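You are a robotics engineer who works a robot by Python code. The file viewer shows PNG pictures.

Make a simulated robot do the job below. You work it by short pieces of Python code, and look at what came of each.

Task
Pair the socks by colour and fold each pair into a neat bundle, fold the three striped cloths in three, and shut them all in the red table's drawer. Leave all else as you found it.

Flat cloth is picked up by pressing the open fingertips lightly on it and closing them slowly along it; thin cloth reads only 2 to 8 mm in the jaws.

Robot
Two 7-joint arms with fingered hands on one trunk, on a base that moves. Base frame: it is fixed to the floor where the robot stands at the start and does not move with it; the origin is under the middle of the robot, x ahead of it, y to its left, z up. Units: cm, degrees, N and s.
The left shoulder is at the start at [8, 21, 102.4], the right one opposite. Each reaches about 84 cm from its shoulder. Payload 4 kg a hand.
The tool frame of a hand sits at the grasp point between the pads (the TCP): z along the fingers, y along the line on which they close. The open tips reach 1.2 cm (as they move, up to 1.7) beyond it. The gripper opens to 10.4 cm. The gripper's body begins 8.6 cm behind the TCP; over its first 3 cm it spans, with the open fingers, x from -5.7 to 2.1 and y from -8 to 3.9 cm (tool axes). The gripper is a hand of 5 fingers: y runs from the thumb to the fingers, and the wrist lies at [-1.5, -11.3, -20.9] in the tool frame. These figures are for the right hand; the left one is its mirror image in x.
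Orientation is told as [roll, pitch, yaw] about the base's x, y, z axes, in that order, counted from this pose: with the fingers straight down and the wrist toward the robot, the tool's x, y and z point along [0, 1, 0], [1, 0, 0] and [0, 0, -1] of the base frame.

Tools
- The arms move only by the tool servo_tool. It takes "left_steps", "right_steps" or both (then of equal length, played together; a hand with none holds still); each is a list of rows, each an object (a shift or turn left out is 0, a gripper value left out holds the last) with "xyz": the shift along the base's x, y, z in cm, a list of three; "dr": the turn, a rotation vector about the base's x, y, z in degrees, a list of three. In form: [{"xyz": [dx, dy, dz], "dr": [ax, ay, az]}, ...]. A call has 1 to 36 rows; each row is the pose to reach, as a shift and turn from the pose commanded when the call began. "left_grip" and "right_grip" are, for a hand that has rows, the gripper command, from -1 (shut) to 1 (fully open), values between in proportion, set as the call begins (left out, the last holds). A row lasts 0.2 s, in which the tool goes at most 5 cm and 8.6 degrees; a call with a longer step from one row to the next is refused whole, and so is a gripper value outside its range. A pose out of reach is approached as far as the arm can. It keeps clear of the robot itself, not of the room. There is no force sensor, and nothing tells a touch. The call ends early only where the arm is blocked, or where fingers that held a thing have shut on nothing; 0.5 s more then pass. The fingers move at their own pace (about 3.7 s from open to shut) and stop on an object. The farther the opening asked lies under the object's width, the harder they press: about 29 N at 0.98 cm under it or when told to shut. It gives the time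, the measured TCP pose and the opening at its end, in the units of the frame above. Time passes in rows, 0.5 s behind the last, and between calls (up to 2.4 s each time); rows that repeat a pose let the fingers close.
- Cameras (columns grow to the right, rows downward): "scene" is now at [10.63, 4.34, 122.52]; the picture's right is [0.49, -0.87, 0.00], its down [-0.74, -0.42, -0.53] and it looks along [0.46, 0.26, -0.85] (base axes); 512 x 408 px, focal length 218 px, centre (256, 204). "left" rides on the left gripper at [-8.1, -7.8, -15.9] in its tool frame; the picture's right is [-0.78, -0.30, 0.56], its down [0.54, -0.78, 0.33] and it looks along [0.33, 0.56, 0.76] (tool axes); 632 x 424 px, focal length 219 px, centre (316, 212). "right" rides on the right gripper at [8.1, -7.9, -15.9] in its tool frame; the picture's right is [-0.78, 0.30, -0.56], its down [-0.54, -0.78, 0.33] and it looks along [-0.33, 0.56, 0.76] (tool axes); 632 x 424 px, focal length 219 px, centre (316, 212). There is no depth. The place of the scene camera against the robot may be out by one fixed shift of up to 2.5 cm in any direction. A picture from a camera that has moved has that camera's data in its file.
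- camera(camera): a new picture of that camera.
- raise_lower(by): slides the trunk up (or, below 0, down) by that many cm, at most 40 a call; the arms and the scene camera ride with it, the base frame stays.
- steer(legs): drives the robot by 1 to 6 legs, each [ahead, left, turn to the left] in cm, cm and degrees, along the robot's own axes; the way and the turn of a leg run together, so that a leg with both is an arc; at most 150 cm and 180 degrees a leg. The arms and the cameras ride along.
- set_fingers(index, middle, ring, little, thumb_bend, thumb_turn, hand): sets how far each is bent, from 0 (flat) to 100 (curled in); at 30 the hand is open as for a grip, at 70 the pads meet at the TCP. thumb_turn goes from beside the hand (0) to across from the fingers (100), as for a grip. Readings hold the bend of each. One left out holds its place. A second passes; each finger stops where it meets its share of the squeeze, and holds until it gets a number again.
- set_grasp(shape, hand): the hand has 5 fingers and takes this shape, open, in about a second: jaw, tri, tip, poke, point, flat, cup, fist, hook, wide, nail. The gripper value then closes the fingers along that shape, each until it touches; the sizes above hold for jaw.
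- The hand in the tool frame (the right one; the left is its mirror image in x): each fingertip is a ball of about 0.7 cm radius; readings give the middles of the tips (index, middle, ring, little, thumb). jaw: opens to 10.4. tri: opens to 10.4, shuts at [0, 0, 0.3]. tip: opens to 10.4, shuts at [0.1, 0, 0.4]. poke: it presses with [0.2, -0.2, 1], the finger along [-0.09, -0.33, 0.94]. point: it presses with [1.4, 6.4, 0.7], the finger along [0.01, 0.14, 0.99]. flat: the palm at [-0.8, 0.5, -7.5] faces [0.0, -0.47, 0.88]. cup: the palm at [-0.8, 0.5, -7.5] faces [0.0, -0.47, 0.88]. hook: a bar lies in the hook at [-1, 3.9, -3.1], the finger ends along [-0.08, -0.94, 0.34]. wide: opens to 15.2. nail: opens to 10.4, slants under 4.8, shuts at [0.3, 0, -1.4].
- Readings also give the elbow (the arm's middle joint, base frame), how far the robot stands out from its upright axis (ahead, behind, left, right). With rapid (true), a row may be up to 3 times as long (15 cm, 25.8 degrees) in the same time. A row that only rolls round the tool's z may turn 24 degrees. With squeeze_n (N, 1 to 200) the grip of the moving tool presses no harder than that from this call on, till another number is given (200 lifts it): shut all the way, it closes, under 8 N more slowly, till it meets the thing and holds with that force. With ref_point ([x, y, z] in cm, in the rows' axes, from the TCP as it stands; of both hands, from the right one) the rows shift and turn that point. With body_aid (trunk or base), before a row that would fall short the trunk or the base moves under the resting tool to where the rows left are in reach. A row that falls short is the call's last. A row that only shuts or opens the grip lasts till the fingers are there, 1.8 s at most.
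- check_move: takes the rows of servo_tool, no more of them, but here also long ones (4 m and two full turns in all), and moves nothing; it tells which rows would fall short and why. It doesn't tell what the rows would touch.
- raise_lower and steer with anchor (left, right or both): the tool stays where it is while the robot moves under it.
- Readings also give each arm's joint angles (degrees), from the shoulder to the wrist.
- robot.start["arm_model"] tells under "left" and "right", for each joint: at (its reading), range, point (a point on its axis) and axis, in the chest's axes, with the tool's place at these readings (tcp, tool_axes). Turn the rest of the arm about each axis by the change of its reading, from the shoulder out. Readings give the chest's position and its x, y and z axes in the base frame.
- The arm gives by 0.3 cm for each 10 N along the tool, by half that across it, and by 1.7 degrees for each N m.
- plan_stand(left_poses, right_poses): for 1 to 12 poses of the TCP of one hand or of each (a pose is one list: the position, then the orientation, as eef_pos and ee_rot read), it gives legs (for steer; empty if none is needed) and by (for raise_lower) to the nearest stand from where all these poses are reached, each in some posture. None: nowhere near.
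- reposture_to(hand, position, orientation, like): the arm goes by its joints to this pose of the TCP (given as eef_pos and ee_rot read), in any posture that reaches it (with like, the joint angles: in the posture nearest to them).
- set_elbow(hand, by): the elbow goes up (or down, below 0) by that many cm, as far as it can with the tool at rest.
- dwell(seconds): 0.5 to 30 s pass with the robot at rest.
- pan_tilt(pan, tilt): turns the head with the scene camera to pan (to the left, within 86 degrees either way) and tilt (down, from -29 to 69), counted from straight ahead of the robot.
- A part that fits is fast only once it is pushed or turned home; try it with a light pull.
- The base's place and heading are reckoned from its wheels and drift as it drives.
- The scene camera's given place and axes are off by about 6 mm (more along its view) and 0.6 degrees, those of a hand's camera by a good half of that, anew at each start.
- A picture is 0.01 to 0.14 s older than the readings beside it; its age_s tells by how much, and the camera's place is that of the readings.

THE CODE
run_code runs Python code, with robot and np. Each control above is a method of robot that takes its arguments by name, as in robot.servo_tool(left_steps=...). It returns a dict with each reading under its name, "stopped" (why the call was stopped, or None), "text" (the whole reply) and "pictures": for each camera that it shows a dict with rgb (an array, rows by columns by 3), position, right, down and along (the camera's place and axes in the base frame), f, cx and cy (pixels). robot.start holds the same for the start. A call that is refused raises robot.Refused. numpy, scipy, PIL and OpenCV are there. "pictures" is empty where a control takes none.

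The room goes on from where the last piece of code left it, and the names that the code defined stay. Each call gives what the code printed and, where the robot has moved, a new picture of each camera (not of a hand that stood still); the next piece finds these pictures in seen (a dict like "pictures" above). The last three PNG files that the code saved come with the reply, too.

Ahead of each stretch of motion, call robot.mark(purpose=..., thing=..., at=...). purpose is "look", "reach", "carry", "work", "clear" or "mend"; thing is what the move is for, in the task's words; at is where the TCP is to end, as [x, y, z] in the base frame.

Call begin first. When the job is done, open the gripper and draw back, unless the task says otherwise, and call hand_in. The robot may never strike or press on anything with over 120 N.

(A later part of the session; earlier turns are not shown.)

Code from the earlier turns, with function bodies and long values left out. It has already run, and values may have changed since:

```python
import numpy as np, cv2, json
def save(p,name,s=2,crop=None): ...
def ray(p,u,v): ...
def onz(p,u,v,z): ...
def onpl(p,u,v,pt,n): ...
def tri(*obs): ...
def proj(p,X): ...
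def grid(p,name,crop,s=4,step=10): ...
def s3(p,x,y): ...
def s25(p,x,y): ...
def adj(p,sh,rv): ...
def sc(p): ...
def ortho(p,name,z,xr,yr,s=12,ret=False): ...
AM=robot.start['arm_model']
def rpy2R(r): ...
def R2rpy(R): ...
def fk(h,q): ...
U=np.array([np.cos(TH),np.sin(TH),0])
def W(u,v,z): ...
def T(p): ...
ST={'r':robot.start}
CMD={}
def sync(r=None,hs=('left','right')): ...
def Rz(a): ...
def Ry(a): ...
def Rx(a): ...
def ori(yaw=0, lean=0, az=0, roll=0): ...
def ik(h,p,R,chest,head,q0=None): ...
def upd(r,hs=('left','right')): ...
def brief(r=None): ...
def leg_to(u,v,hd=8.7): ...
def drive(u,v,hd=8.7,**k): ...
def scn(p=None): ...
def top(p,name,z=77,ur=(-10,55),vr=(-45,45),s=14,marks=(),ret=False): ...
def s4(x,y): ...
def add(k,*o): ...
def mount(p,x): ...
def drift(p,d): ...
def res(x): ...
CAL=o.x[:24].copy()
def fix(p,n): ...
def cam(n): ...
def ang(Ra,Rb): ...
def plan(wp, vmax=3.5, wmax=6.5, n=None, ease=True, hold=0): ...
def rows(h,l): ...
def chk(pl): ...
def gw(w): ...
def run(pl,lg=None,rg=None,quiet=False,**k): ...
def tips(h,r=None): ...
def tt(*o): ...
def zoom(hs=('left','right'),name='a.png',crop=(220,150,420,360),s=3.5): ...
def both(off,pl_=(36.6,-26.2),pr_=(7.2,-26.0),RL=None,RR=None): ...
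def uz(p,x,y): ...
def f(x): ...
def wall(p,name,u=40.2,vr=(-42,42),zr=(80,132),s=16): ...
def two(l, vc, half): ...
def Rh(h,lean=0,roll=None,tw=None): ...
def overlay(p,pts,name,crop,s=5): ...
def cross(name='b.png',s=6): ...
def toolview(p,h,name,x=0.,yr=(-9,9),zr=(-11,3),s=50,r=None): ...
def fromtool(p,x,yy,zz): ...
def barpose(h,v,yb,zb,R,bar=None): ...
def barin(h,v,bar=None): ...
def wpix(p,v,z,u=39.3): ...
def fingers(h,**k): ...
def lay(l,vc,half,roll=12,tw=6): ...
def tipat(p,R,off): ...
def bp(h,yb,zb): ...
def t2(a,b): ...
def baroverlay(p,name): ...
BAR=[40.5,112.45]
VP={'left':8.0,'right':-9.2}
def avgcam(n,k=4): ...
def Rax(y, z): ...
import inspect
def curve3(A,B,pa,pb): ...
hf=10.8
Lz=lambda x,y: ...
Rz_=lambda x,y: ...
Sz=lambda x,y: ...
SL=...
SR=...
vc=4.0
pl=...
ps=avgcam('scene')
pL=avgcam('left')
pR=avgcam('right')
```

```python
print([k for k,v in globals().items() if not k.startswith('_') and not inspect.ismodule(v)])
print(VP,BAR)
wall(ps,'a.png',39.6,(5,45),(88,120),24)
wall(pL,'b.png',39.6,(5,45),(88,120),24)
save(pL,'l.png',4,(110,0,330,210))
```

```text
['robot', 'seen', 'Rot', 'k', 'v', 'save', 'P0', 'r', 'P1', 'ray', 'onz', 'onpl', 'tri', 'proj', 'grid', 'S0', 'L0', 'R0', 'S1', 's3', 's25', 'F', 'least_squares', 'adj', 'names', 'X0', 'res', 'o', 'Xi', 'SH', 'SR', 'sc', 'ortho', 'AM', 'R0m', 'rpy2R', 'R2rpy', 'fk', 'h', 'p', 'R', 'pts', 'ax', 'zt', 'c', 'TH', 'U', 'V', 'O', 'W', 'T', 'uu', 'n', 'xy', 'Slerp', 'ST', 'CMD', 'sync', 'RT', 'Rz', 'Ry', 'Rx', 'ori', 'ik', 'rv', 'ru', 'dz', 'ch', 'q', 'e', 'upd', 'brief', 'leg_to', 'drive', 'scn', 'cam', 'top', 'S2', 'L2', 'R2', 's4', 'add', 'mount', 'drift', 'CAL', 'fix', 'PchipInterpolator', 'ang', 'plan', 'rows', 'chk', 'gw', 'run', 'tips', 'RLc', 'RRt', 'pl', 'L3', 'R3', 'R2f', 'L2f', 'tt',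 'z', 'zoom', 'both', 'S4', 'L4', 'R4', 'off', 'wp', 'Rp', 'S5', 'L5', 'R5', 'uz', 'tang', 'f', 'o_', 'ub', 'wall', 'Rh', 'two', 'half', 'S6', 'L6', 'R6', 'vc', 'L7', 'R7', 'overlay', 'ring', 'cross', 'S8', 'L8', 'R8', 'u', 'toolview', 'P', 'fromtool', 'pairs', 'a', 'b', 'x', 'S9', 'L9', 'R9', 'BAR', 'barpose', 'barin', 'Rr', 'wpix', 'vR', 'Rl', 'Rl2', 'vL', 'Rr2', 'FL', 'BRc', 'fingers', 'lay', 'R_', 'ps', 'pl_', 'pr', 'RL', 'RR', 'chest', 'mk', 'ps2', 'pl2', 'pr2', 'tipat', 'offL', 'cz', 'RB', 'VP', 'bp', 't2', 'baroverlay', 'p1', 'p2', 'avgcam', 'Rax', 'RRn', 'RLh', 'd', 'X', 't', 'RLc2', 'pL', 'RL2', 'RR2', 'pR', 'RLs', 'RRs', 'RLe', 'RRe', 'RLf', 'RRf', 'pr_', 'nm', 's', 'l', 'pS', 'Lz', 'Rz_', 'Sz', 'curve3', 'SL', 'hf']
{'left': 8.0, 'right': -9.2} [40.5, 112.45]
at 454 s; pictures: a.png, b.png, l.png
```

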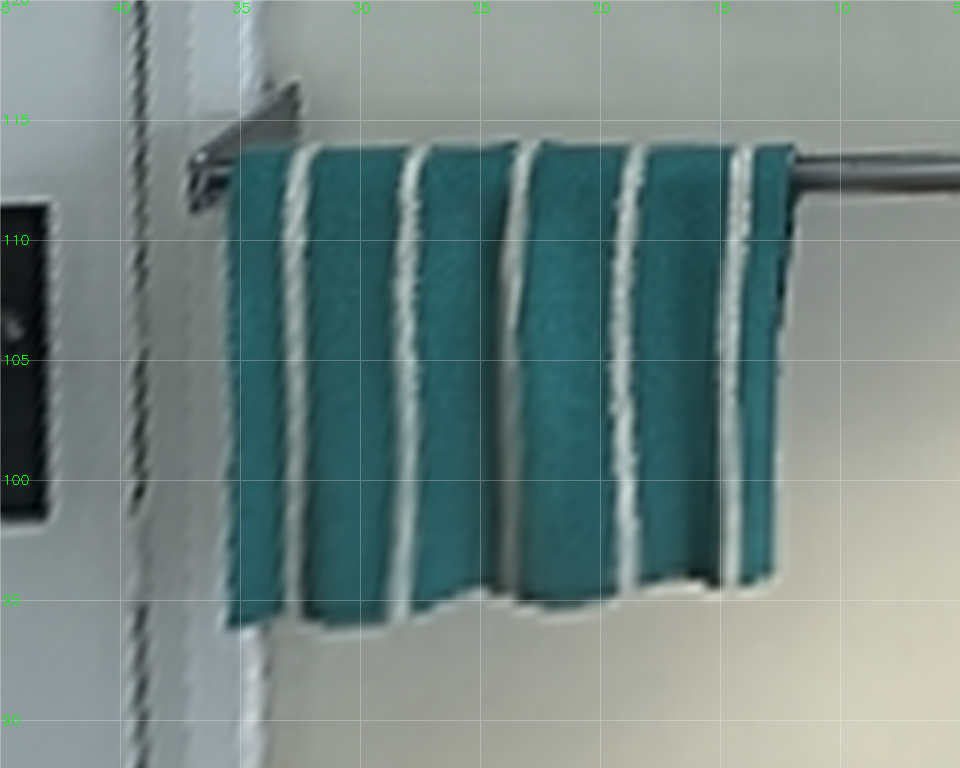

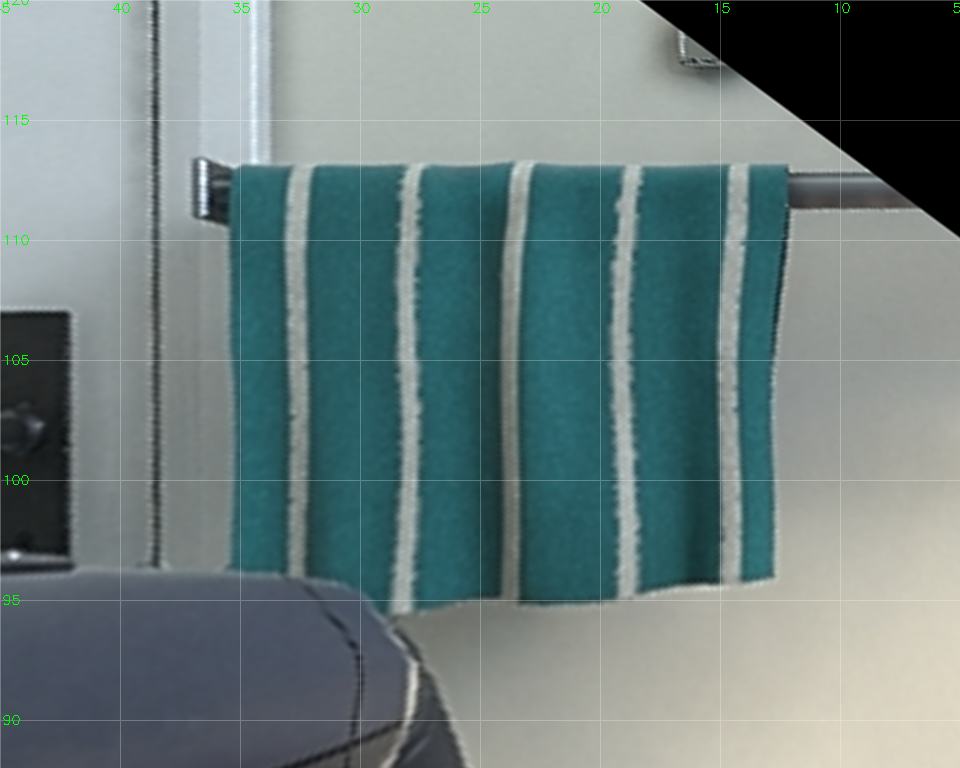

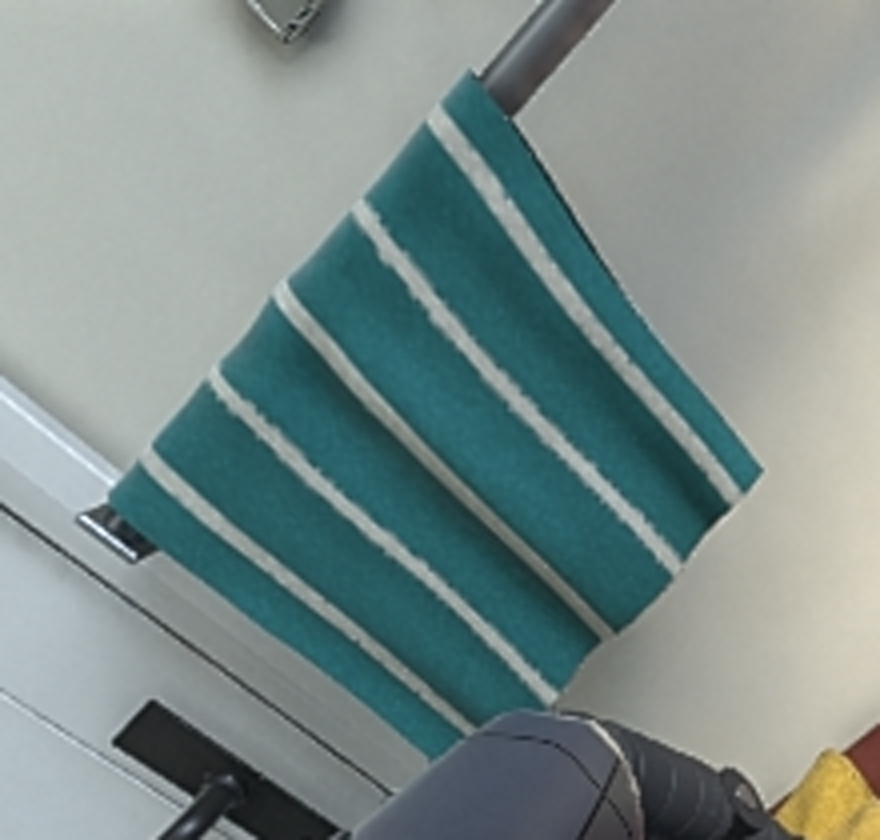

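```python
RB={h:Rh(h,30,7,6) for h in('left','right')};VP={'left':31.2,'right':14.0}
r=ST['r'];print([k for k in r if k!='text'])
print(r['text'][-900:])
def chestat(u,v,z=116.3,hd=8.7):
    r=ST['r'];x,y,h=r['robot x, y, heading'];ck=[k for k in r if 'chest' in k and 'pos' in k]
    c=np.array(r[ck[0]]);loc=Rz(-h)@(c-[x,y,0]);o=W(u,v,0)+Rz(hd)@loc;o[2]=z;return o
try:
  for bu in(-33,-30):
    for h in RB:
        for yz in[(1.5,3.2),(2.5,-3.85),(4.45,0)]:
            p,R=bp(h,*yz);q,e,pts=ik(h,W(*p),R,chestat(bu,22),8.7);print(bu,h,yz,np.round(p,1),q.round(0),round(e,2))
except Exception as e: print(e)
print(AM['left']['range'],AM['right']['range'])
```

```text
['stopped', 't', 'left_eef_pos', 'left_ee_rot', 'left_grip_width', 'left_shape', 'left_bend', 'left_fingertips', 'left_joint angles', 'left_elbow', 'right_eef_pos', 'right_ee_rot', 'right_grip_width', 'right_shape', 'right_bend', 'right_fingertips', 'right_joint angles', 'right_elbow', "left joints allow a turn about the tool's z of", "right joints allow a turn about the tool's z of", 'trunk travel left (down, up)', 'robot x, y, heading', 'stands out', 'chest position', 'chest axes', 'head pan, tilt', 'pictures']
0.0, -2.62, 0.28]]
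left_joint angles: [75.9, 54.3, -103.5, 129.8, 9.4, -63.6, 54.0]
left_elbow: [14.5, 66.7, 99.21]
right_eef_pos: [56.31, 18.95, 91.99]
right_ee_rot: [0.7, -21.9, 14.1]
right_grip_width: 3.7
right_shape: jaw
right_bend: [56.0, 56.0, 56.0, 56.0, 55.0, 100.0]
right_fingertips: [[0.57, 2.41, 0.39], [-1.05, 2.53, 0.43], [-2.77, 2.57, 0.02], [-4.31, 2.63, -1.22], [-0.03, -2.64, 0.3]]
right_joint angles: [26.7, 6.8, -54.4, 126.2, -16.0, -75.0, 21.4]
right_elbow: [22.6, -1.8, 86.4]
left joints allow a turn about the tool's z of: [40.0, -60.0]
right joints allow a turn about the tool's z of: [60.0, -260.0]
trunk travel left (down, up): [-53.8, 30.2]
robot x, y, heading: [9.95, 20.11, 9.0]
stands out: [51.0, 27.0, 53.0, 30.0]
chest position: [9.81, 20.07, 116.36]
chest axes: [[0.9877, 0.1565, -0.0016], [-0.1565, 0.9877, -0.0007], [0.0015, 0.0009, 1.0]]
head pan, tilt: [8.0, 45.0]
-33 left (1.5, 3.2) [ 37.7  31.7 114.5] [ 28.  91. -69.  76.  44. -56.  46.] 0.0
-33 left (2.5, -3.85) [ 40.2  31.  107.9] [ 26.  85. -75.  71.  38. -49.  49.] 0.0
-33 left (4.45, 0) [ 36.7  31.7 110.2] [ 31.  86. -72.  81.  39. -55.  50.] 0.0
-33 right (1.5, 3.2) [ 37.7  13.5 114.5] [  7.  70. -28.  75.  17. -72.  20.] 0.0
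-33 right (2.5, -3.85) [ 40.2  14.2 107.9] [  8.  64. -31.  71.  15. -61.  21.] 0.0
-33 right (4.45, 0) [ 36.7  13.5 110.2] [  9.  63. -31.  80.  15. -69.  22.] 0.0
-30 left (1.5, 3.2) [ 37.7  31.7 114.5] [ 32.  90. -69.  84.  43. -60.  49.] 0.0
-30 left (2.5, -3.85) [ 40.2  31.  107.9] [ 29.  84. -74.  80.  35. -53.  52.] 0.0
-30 left (4.45, 0) [ 36.7  31.7 110.2] [ 33.  85. -72.  88.  37. -59.  53.] 0.0
-30 right (1.5, 3.2) [ 37.7  13.5 114.5] [  8.  67. -28.  83.  16. -77.  21.] 0.0
-30 right (2.5, -3.85) [ 40.2  14.2 107.9] [  9.  60. -32.  79.  13. -66.  23.] 0.0
-30 right (4.45, 0) [ 36.7  13.5 110.2] [ 11.  60. -31.  88.  14. -74.  23.] 0.0
[[-107.0, 107.0], [-66.0, 124.0], [-147.0, 147.0], [2.0, 147.0], [-164.0, 164.0], [-115.0, 115.0], [-172.0, 172.0]] [[-107.0, 107.0], [-66.0, 124.0], [-147.0, 147.0], [2.0, 147.0], [-164.0, 164.0], [-115.0, 115.0], [-172.0, 172.0]]
at 454 s; pictures: none, as the robot has not moved
```

```python
robot.mark(purpose='reach',thing='teal striped cloth',at=list(W(*bp('left',1.5,3.2)[0])))
r=drive(-38,22.5);sync(r);brief(r)
pl=plan({h:[((22,VP[h]+(3 if h=='left' else -1),108),Rh(h,28,6,6)),((31,VP[h]+(.8 if h=='left' else -.8),116),RB[h]),bp(h,1.5,3.6)] for h in RB},vmax=3.5)
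c=robot.check_move(**{h+'_steps':rows(h,l) for h,l in pl.items()});print(c['text'][:300])
print({h:T(CMD[h][0]).round(1) for h in RB},len(pl['left']))
```

```text
t 455.8 stopped None base [-38.37  22.63] 8.6 chest z 116.36
  left [ 7.81 40.07 92.  ] cmd [ 7.81 40.07 92.  ] rpy [ -0.8 -21.8  -5.8] w 3.6 elb [-26.  68.  99.] q [  76.   54. -103.  130.   10.  -64.   54.]
  right [ 7.7  14.32 92.  ] cmd [ 7.7  14.32 92.  ] rpy [  0.6 -21.9   5.2] w 3.7 elb [-29.  -1.  86.] q [ 27.   7. -54. 126. -16. -75.  22.]
every row is in reach
left fingertips at the last pose, as now bent (base frame): [[79.8, 61.6, 115.7], [79.9, 63.3, 115.7], [79.7, 64.9, 116.0], [79.2, 66.6, 117.0], [75.3, 62.1, 113.3]]
right fingertips at the last pose, as now bent (base frame): [[82.3, 45.3, 115.8], [82.8, 43.7, 115.7], [83.2, 4
{'left': array([ 7.8, 40.1, 92. ]), 'right': array([ 7.7, 14.3, 92. ])} 14
at 456 s; pictures: scene, right, left
```

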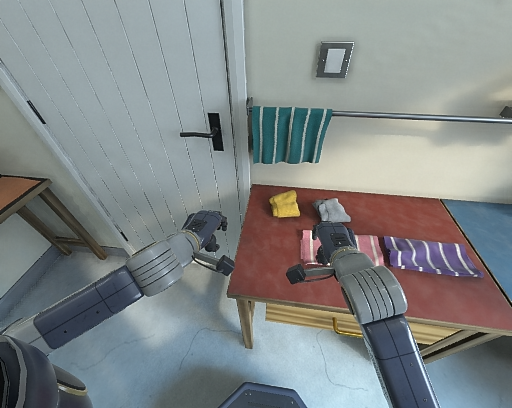

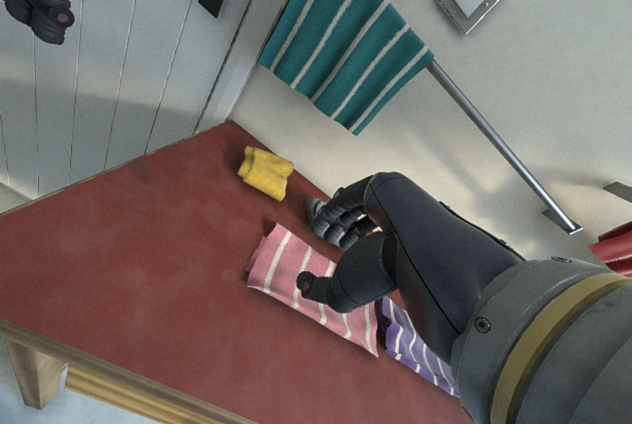

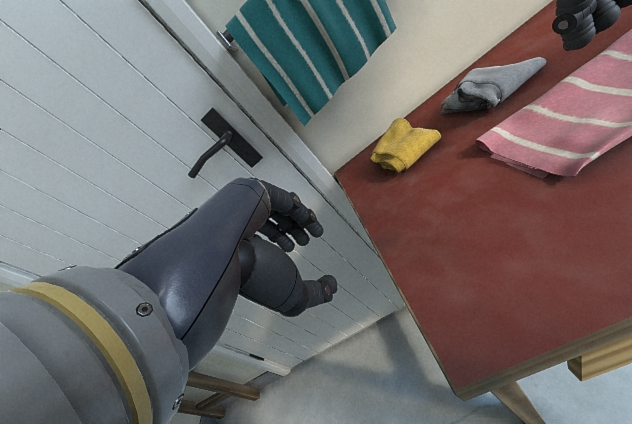

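```python
pL0=avgcam('left');pR0=avgcam('right');pS0=avgcam('scene')
save(pL0,'l.png',5,(210,0,410,140))
r=run(pl,1,1)
pL=avgcam('left');pR=avgcam('right');ps=avgcam('scene')
baroverlay(pL,'a.png');baroverlay(pR,'b.png')
```

```text
t 459.7 stopped None base [-38.37  22.64] 8.6 chest z 116.44
  left [ 37.49  31.73 114.81] cmd [ 37.46  31.79 114.82] rpy [ -3.4 -29.6  -7.1] w 9.97 elb [ -3.  55. 115.] q [ 20.  89. -62.  62.  42. -55.  35.]
  right [ 37.45  13.38 114.8 ] cmd [ 37.46  13.41 114.82] rpy [  3.6 -29.8   6.9] w 9.77 elb [ -2.  -3. 107.] q [  7.  75. -29.  63.  20. -64.  18.]
at 468 s; pictures: scene, right, left, l.png, a.png, b.png
```

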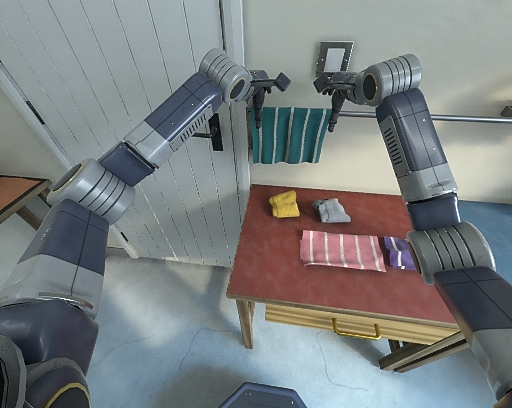

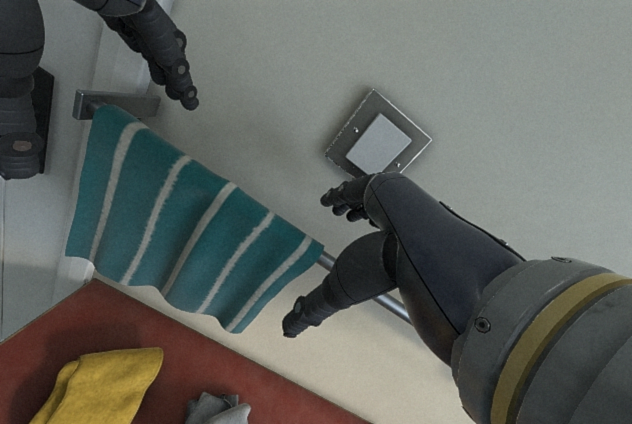

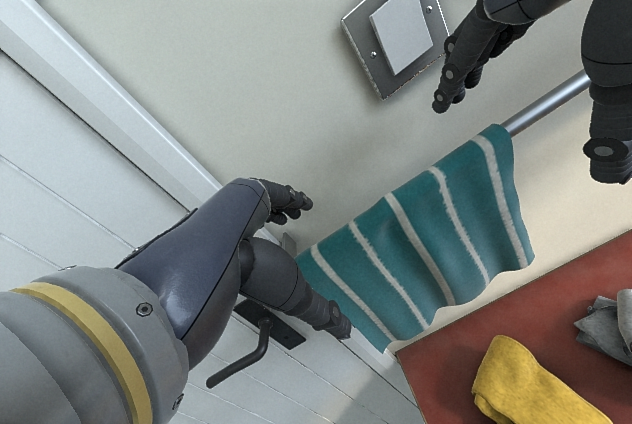

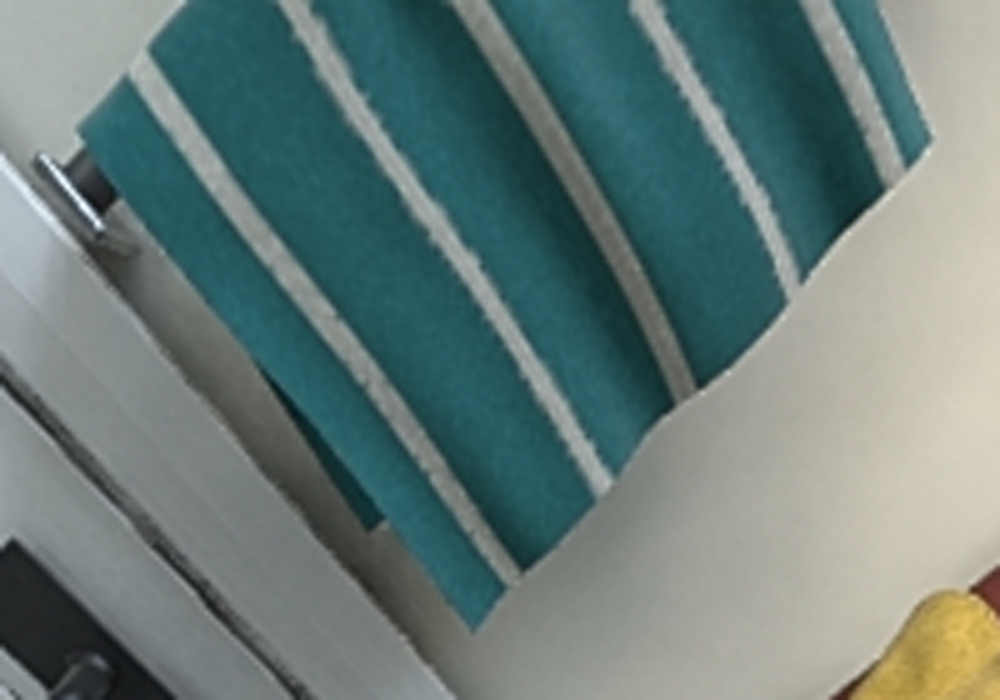

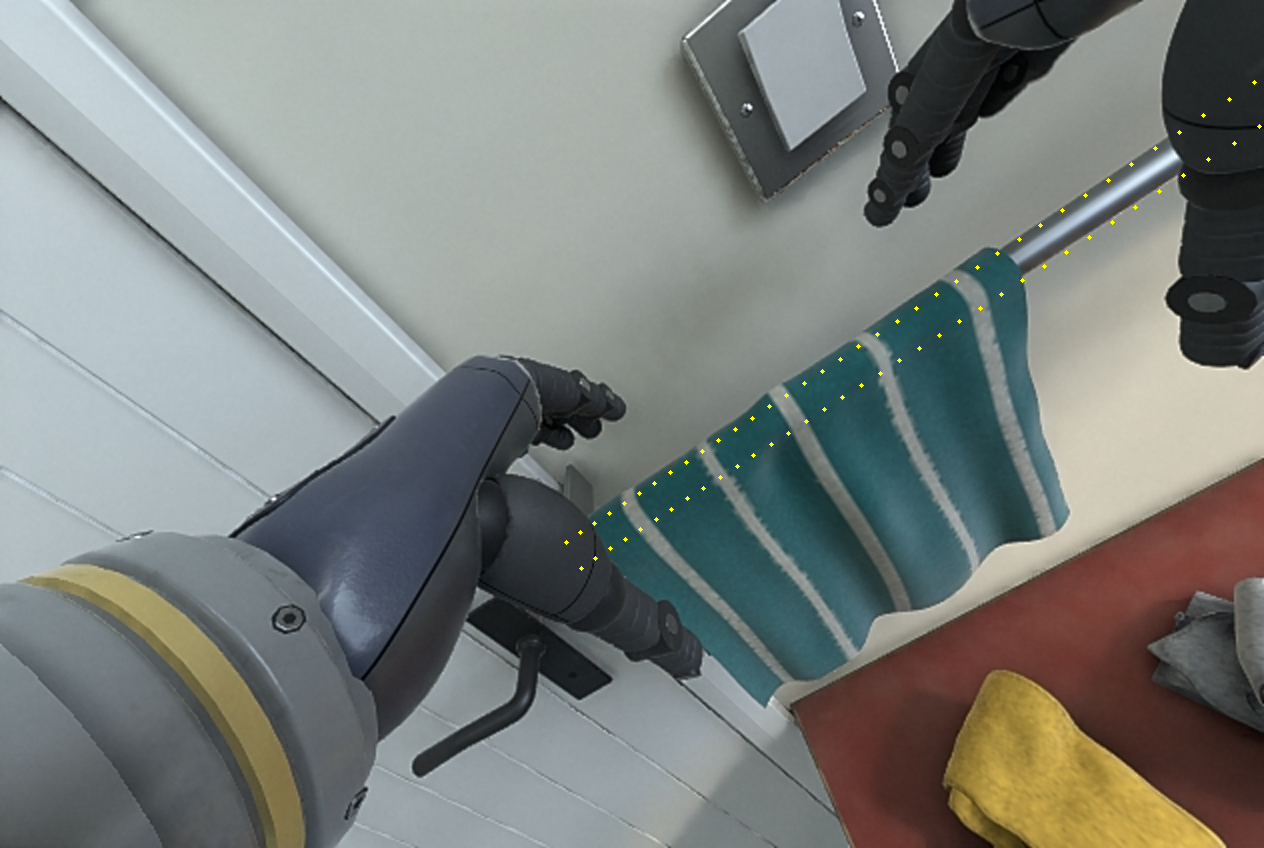

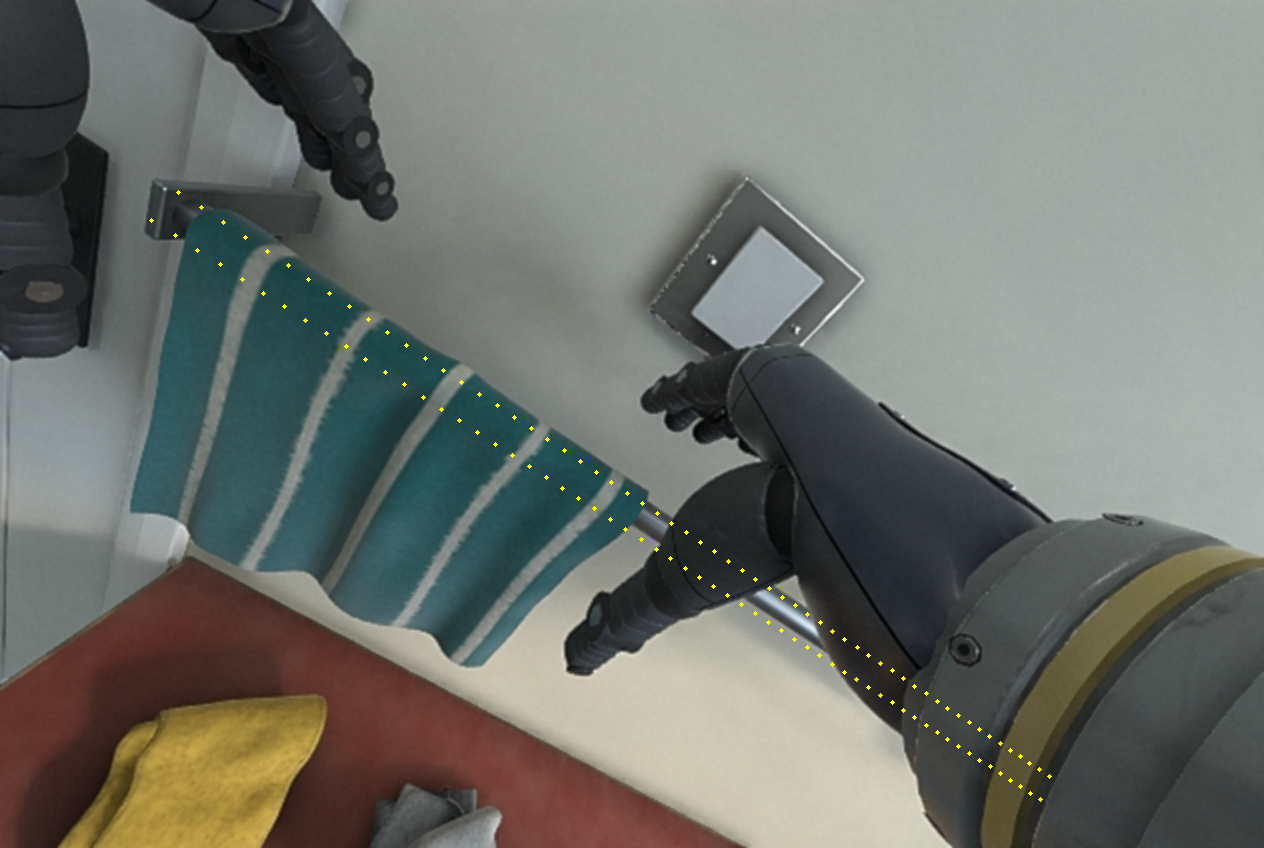

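```python
def barfit(p,vs,w=2.2):
    # centre of bar across view direction, from edge gradients; returns line (point, dir) in (u,z) per v
    c=T(p['position']);d=np.array([BAR[0]-c[0],BAR[1]-c[2]]);D=np.linalg.norm(d);d/=D;n=np.array([-d[1],d[0]])
    ss=np.linspace(-w,w,177);g=np.asarray(p['rgb'],np.float32).mean(2);prof=[]
    for v in vs:
        q=proj(p,np.array([W(BAR[0]+s*n[0],v,BAR[1]+s*n[1]) for s in ss])).astype(np.float32)
        prof.append(cv2.remap(g,q[None,:,0],q[None,:,1],cv2.INTER_CUBIC)[0])
    pr=np.mean(prof,0);gr=np.gradient(pr)
    i0=np.argmin(gr[:88]);i1=88+np.argmax(gr[88:])
    return n,ss[i0],ss[i1],(ss[i0]+ss[i1])/2
A=[];b_=[]
for nm,p,vs in[('pL',pL,np.arange(5,11,.5)),('pR',pR,np.r_[10.6,11,11.4,3.2,3.6,4.0]),('pR0',pR0,np.arange(0,11,.5)),('pS0',pS0,np.arange(0,10,.5))]:
    n,a,b,m=barfit(p,vs);print(nm,n.round(2),round(a,2),round(b,2),round(m,2));A.append(n);b_.append(m)
print(np.array(BAR)+np.linalg.lstsq(np.array(A)[[0,1,2]],np.array(b_)[[0,1,2]],rcond=None)[0], np.array(BAR)+np.linalg.lstsq(np.array(A)[[0,2]],np.array(b_)[[0,2]],rcond=None)[0])
L0z=lambda x,y:(210+x/5,y/5)
print('front BL',tt((pL0,*L0z(474,631)),(pR,131/2,511/2),(pL,766/2,706/2)))
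print('front BR',tt((pL0,*L0z(935,140)),(pR,480/2,665/2),(pL,1070/2,515/2),(pR0,355,135)))
print('bracket front top inner',tt((pL0,*L0z(48,155)),(pR,164/2,181/2)))
for u in(40.8,41.5,42.2):
    o,d=ray(pL0,*L0z(371,532)) if isinstance(ray(pL0,1,1),tuple) else (pL0['position'],ray(pL0,*L0z(371,532)))
    t=(u-T(o)[0])/(d@U);print('back BL',T(o+t*d).round(1))
toolview(pL,'right','a.png',x=0.6)
```

```text
pL [0.57 0.82] -0.6 0.95 0.18
pR [0.56 0.83] -0.45 1.08 0.31
pR0 [-0.18  0.98] -1.05 0.48 -0.29
pS0 [0.37 0.93] -0.73 0.77 0.02
[ 41.18 112.28] [ 41.08 112.26]
front BL (array([39.68, 35.24, 93.71]), [0.09, 0.02, 0.11])
front BR (array([40.06, 12.9 , 95.8 ]), [0.12, 0.22, 0.13, 0.33])
bracket front top inner (array([ 40.22,  36.74, 113.49]), [0.23, 0.23])
back BL [40.8 36.1 98.9]
back BL [41.5 36.2 98.8]
back BL [42.2 36.2 98.7]
at 468 s; pictures: a.png
```

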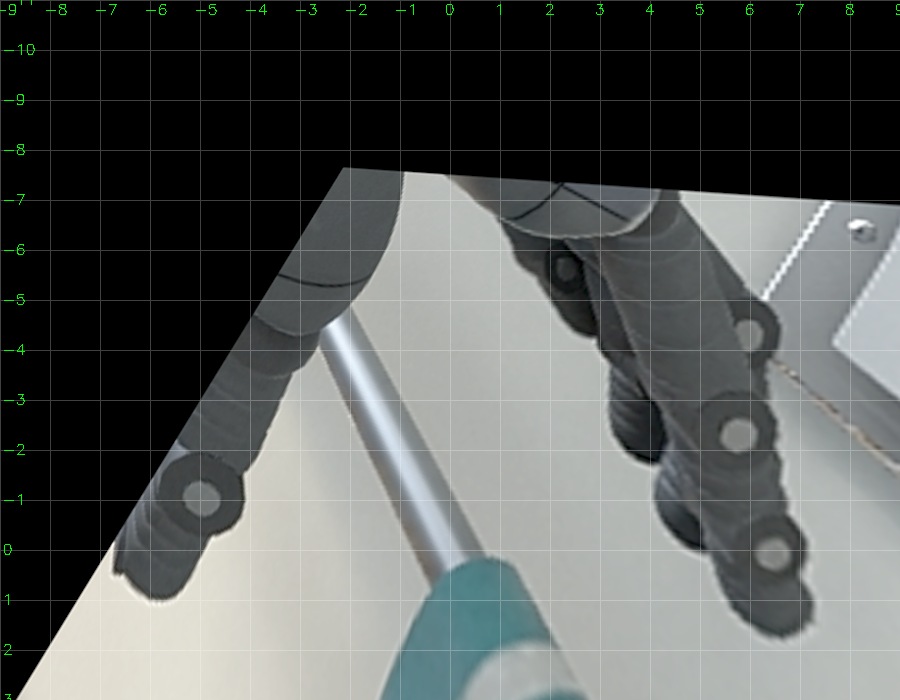

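```python
top(pS0,'a.png',77.65,(-6,52),(-38,42),12)
top(pR0,'b.png',77.65,(-6,52),(-38,42),12)
top(pL0,'c.png',77.65,(-6,52),(-38,42),12)
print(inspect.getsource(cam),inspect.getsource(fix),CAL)
```

```text
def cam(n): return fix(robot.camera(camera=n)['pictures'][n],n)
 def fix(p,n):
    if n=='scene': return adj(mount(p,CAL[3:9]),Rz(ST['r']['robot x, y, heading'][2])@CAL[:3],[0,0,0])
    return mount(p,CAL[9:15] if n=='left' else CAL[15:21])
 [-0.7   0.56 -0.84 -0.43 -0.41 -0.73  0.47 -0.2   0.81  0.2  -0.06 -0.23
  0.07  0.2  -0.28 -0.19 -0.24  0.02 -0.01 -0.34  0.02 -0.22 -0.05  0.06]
at 468 s; pictures: a.png, b.png, c.png
```

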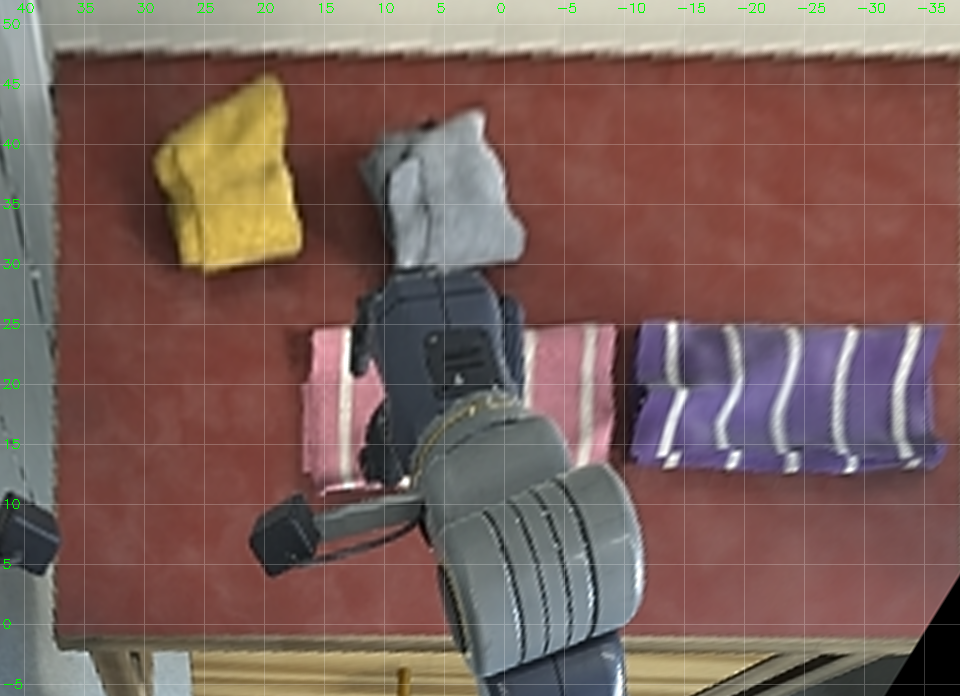

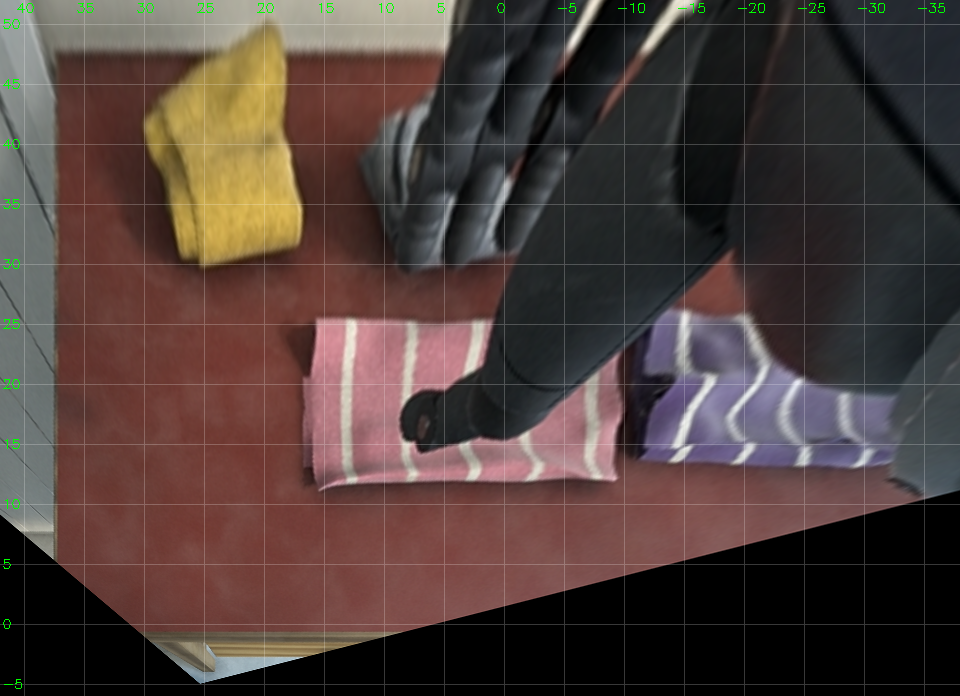

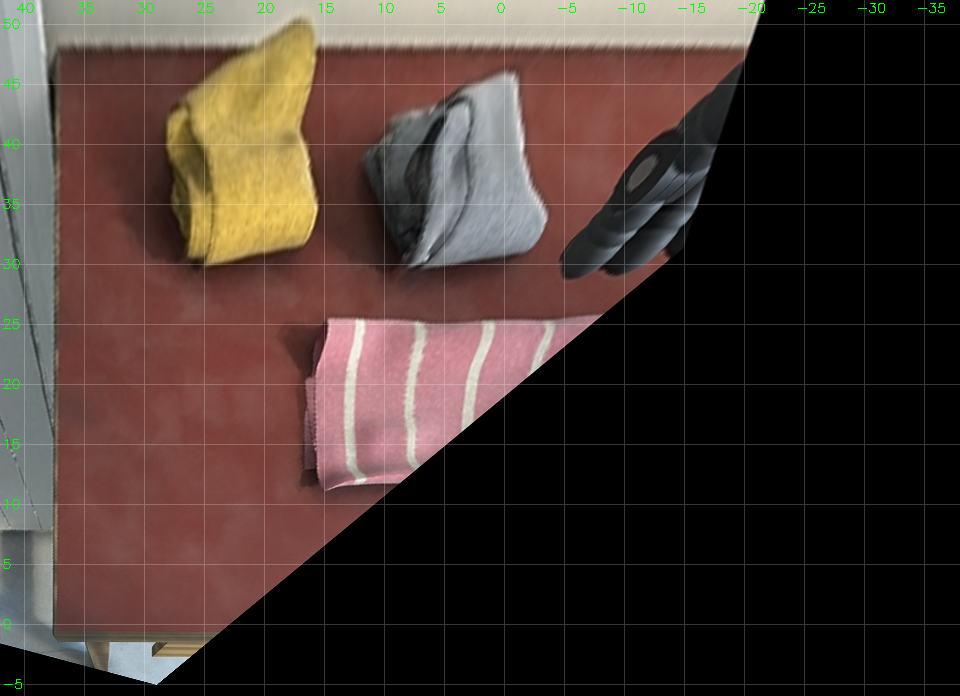

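```python
BAR=[40.8,112.35];VP={'left':31.2,'right':14.2}
robot.mark(purpose='reach',thing='teal striped cloth',at=list(W(*bp('right',3.25,-2.75)[0])))
t0=np.array(robot.camera(camera='right').get('right_fingertips',ST['r']['right_fingertips']))
pl=plan({'right':[bp('right',1.7,-1.2),bp('right',2.4,-2.5),bp('right',3.25,-2.75)]},vmax=1.4)
r=run(pl)
print(t0,r['right_fingertips'],r['right_bend'],barin('right',14.2))
pL=avgcam('left',3);pR=avgcam('right',3)
toolview(pL,'right','a.png',x=1.0);save(pR,'r.png',2.5,(0,0,480,380))
```

```text
t 471.3 stopped None base [-38.37  22.64] 8.6 chest z 116.37
  left [ 37.48  31.75 114.82] cmd [ 37.46  31.79 114.82] rpy [ -3.5 -29.6  -7.1] w 9.97 elb [ -3.  55. 115.] q [ 20.  89. -62.  62.  42. -55.  35.]
  right [ 39.37  14.19 108.5 ] cmd [ 39.34  14.19 108.35] rpy [  3.6 -29.9   6.9] w 9.77 elb [ -3.  -3. 104.] q [  7.  70. -32.  59.  18. -55.  19.]
[[ 0.59  5.91  0.3 ]
 [-1.12  5.86  0.46]
 [-2.75  5.97  0.13]
 [-4.34  5.44 -1.88]
 [ 0.   -5.98  0.09]] [[0.64, 6.1, 0.18], [-1.12, 5.86, 0.46], [-2.75, 5.97, 0.13], [-4.22, 5.6, -1.77], [0.0, -5.98, 0.09]] [29.0, 30.0, 30.0, 31.0, 15.0, 97.0] [ 0.01  3.15 -2.63]
at 476 s; pictures: scene, right, a.png, r.png
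```

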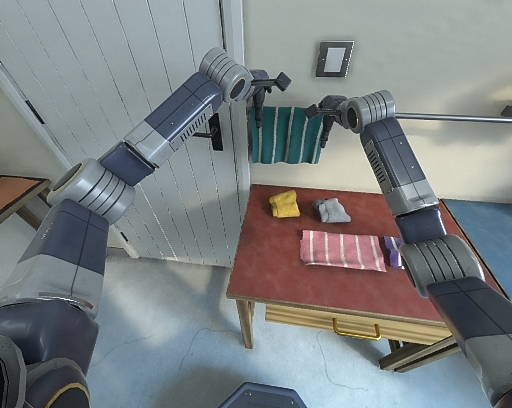

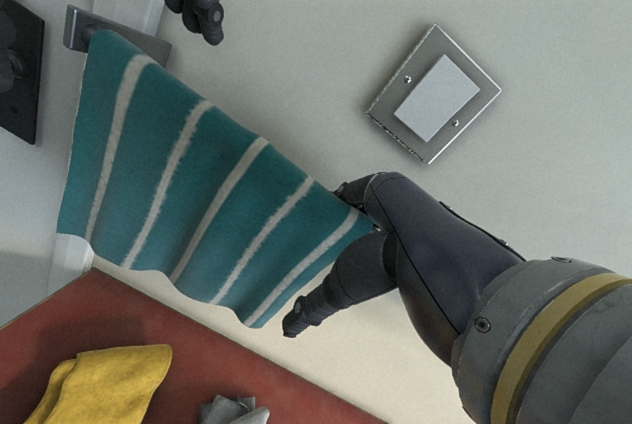

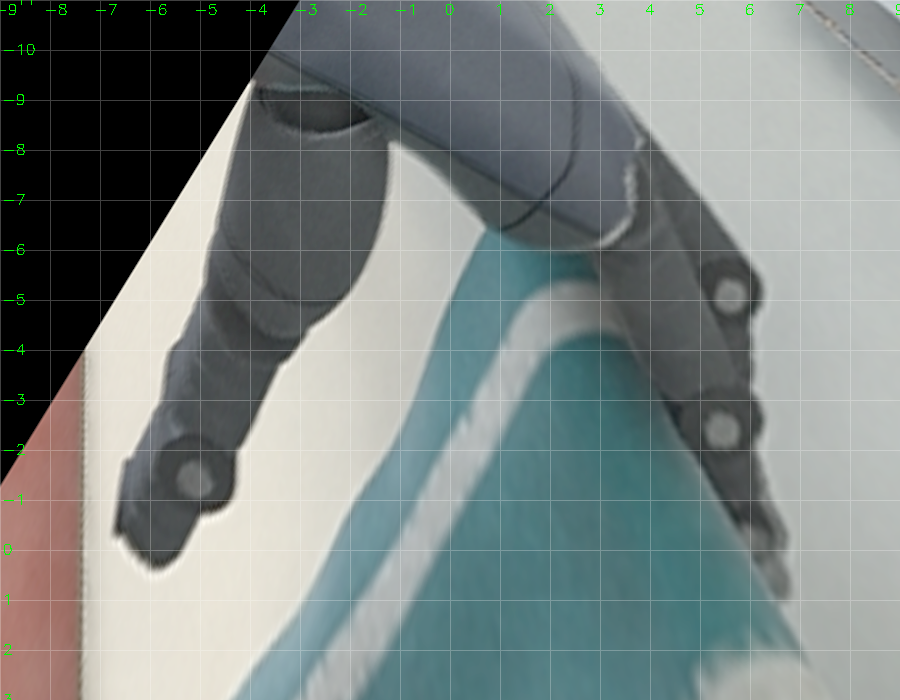

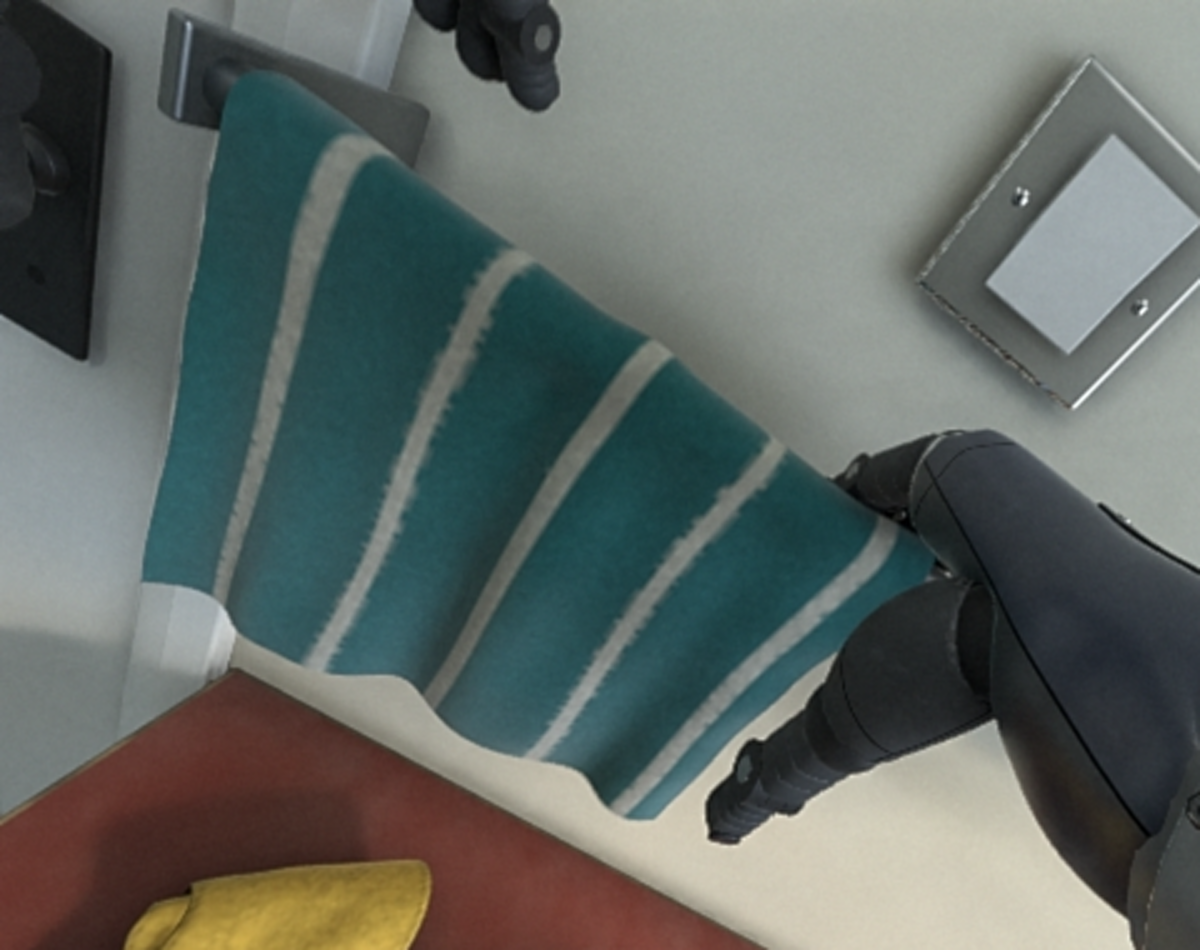

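```python
def bpv(h,v,y,z): return barpose(h,v,y,z,RB[h])
robot.mark(purpose='work',thing='teal striped cloth (ease it along the rail)',at=list(W(*bpv('right',10.8,4.3,-.5)[0])))
pl=plan({'right':[bpv('right',12.6,3.78,-1.8),bpv('right',10.8,4.3,-.5)],'left':[bpv('left',30.2,1.5,3.2),bpv('left',29,1.5,2.5)]},vmax=.55)
r=run(pl)
print(r['right_fingertips'],r['right_bend'],barin('right',10.8))
pL=avgcam('left',3);pR=avgcam('right',3);ps=avgcam('scene',3)
wall(ps,'a.png',39.9,(2,42),(86,120),24);save(pR,'r.png',2.5,(0,0,480,380));save(pL,'l.png',2.5,(200,40,632,424))
```

```text
t 479.8 stopped None base [-38.37  22.64] 8.6 chest z 116.37
  left [ 38.32  29.35 113.75] cmd [ 38.29  29.46 113.77] rpy [ -3.5 -29.5  -7.1] w 9.97 elb [ -2.  53. 114.] q [ 16.  88. -62.  59.  39. -54.  37.]
  right [ 37.52  10.45 110.08] cmd [ 37.34  10.41 109.78] rpy [  3.6 -30.1   6.9] w 9.74 elb [ -4.  -5. 104.] q [ 12.  68. -30.  66.  21. -60.  16.]
[[0.61, 5.65, 0.32], [-1.12, 5.86, 0.46], [-2.75, 5.97, 0.13], [-4.22, 5.6, -1.77], [0.0, -5.98, 0.09]] [32.0, 30.0, 30.0, 31.0, 15.0, 97.0] [-0.03  3.99 -0.31]
at 486 s; pictures: scene, right, left, a.png, r.png, l.png
```

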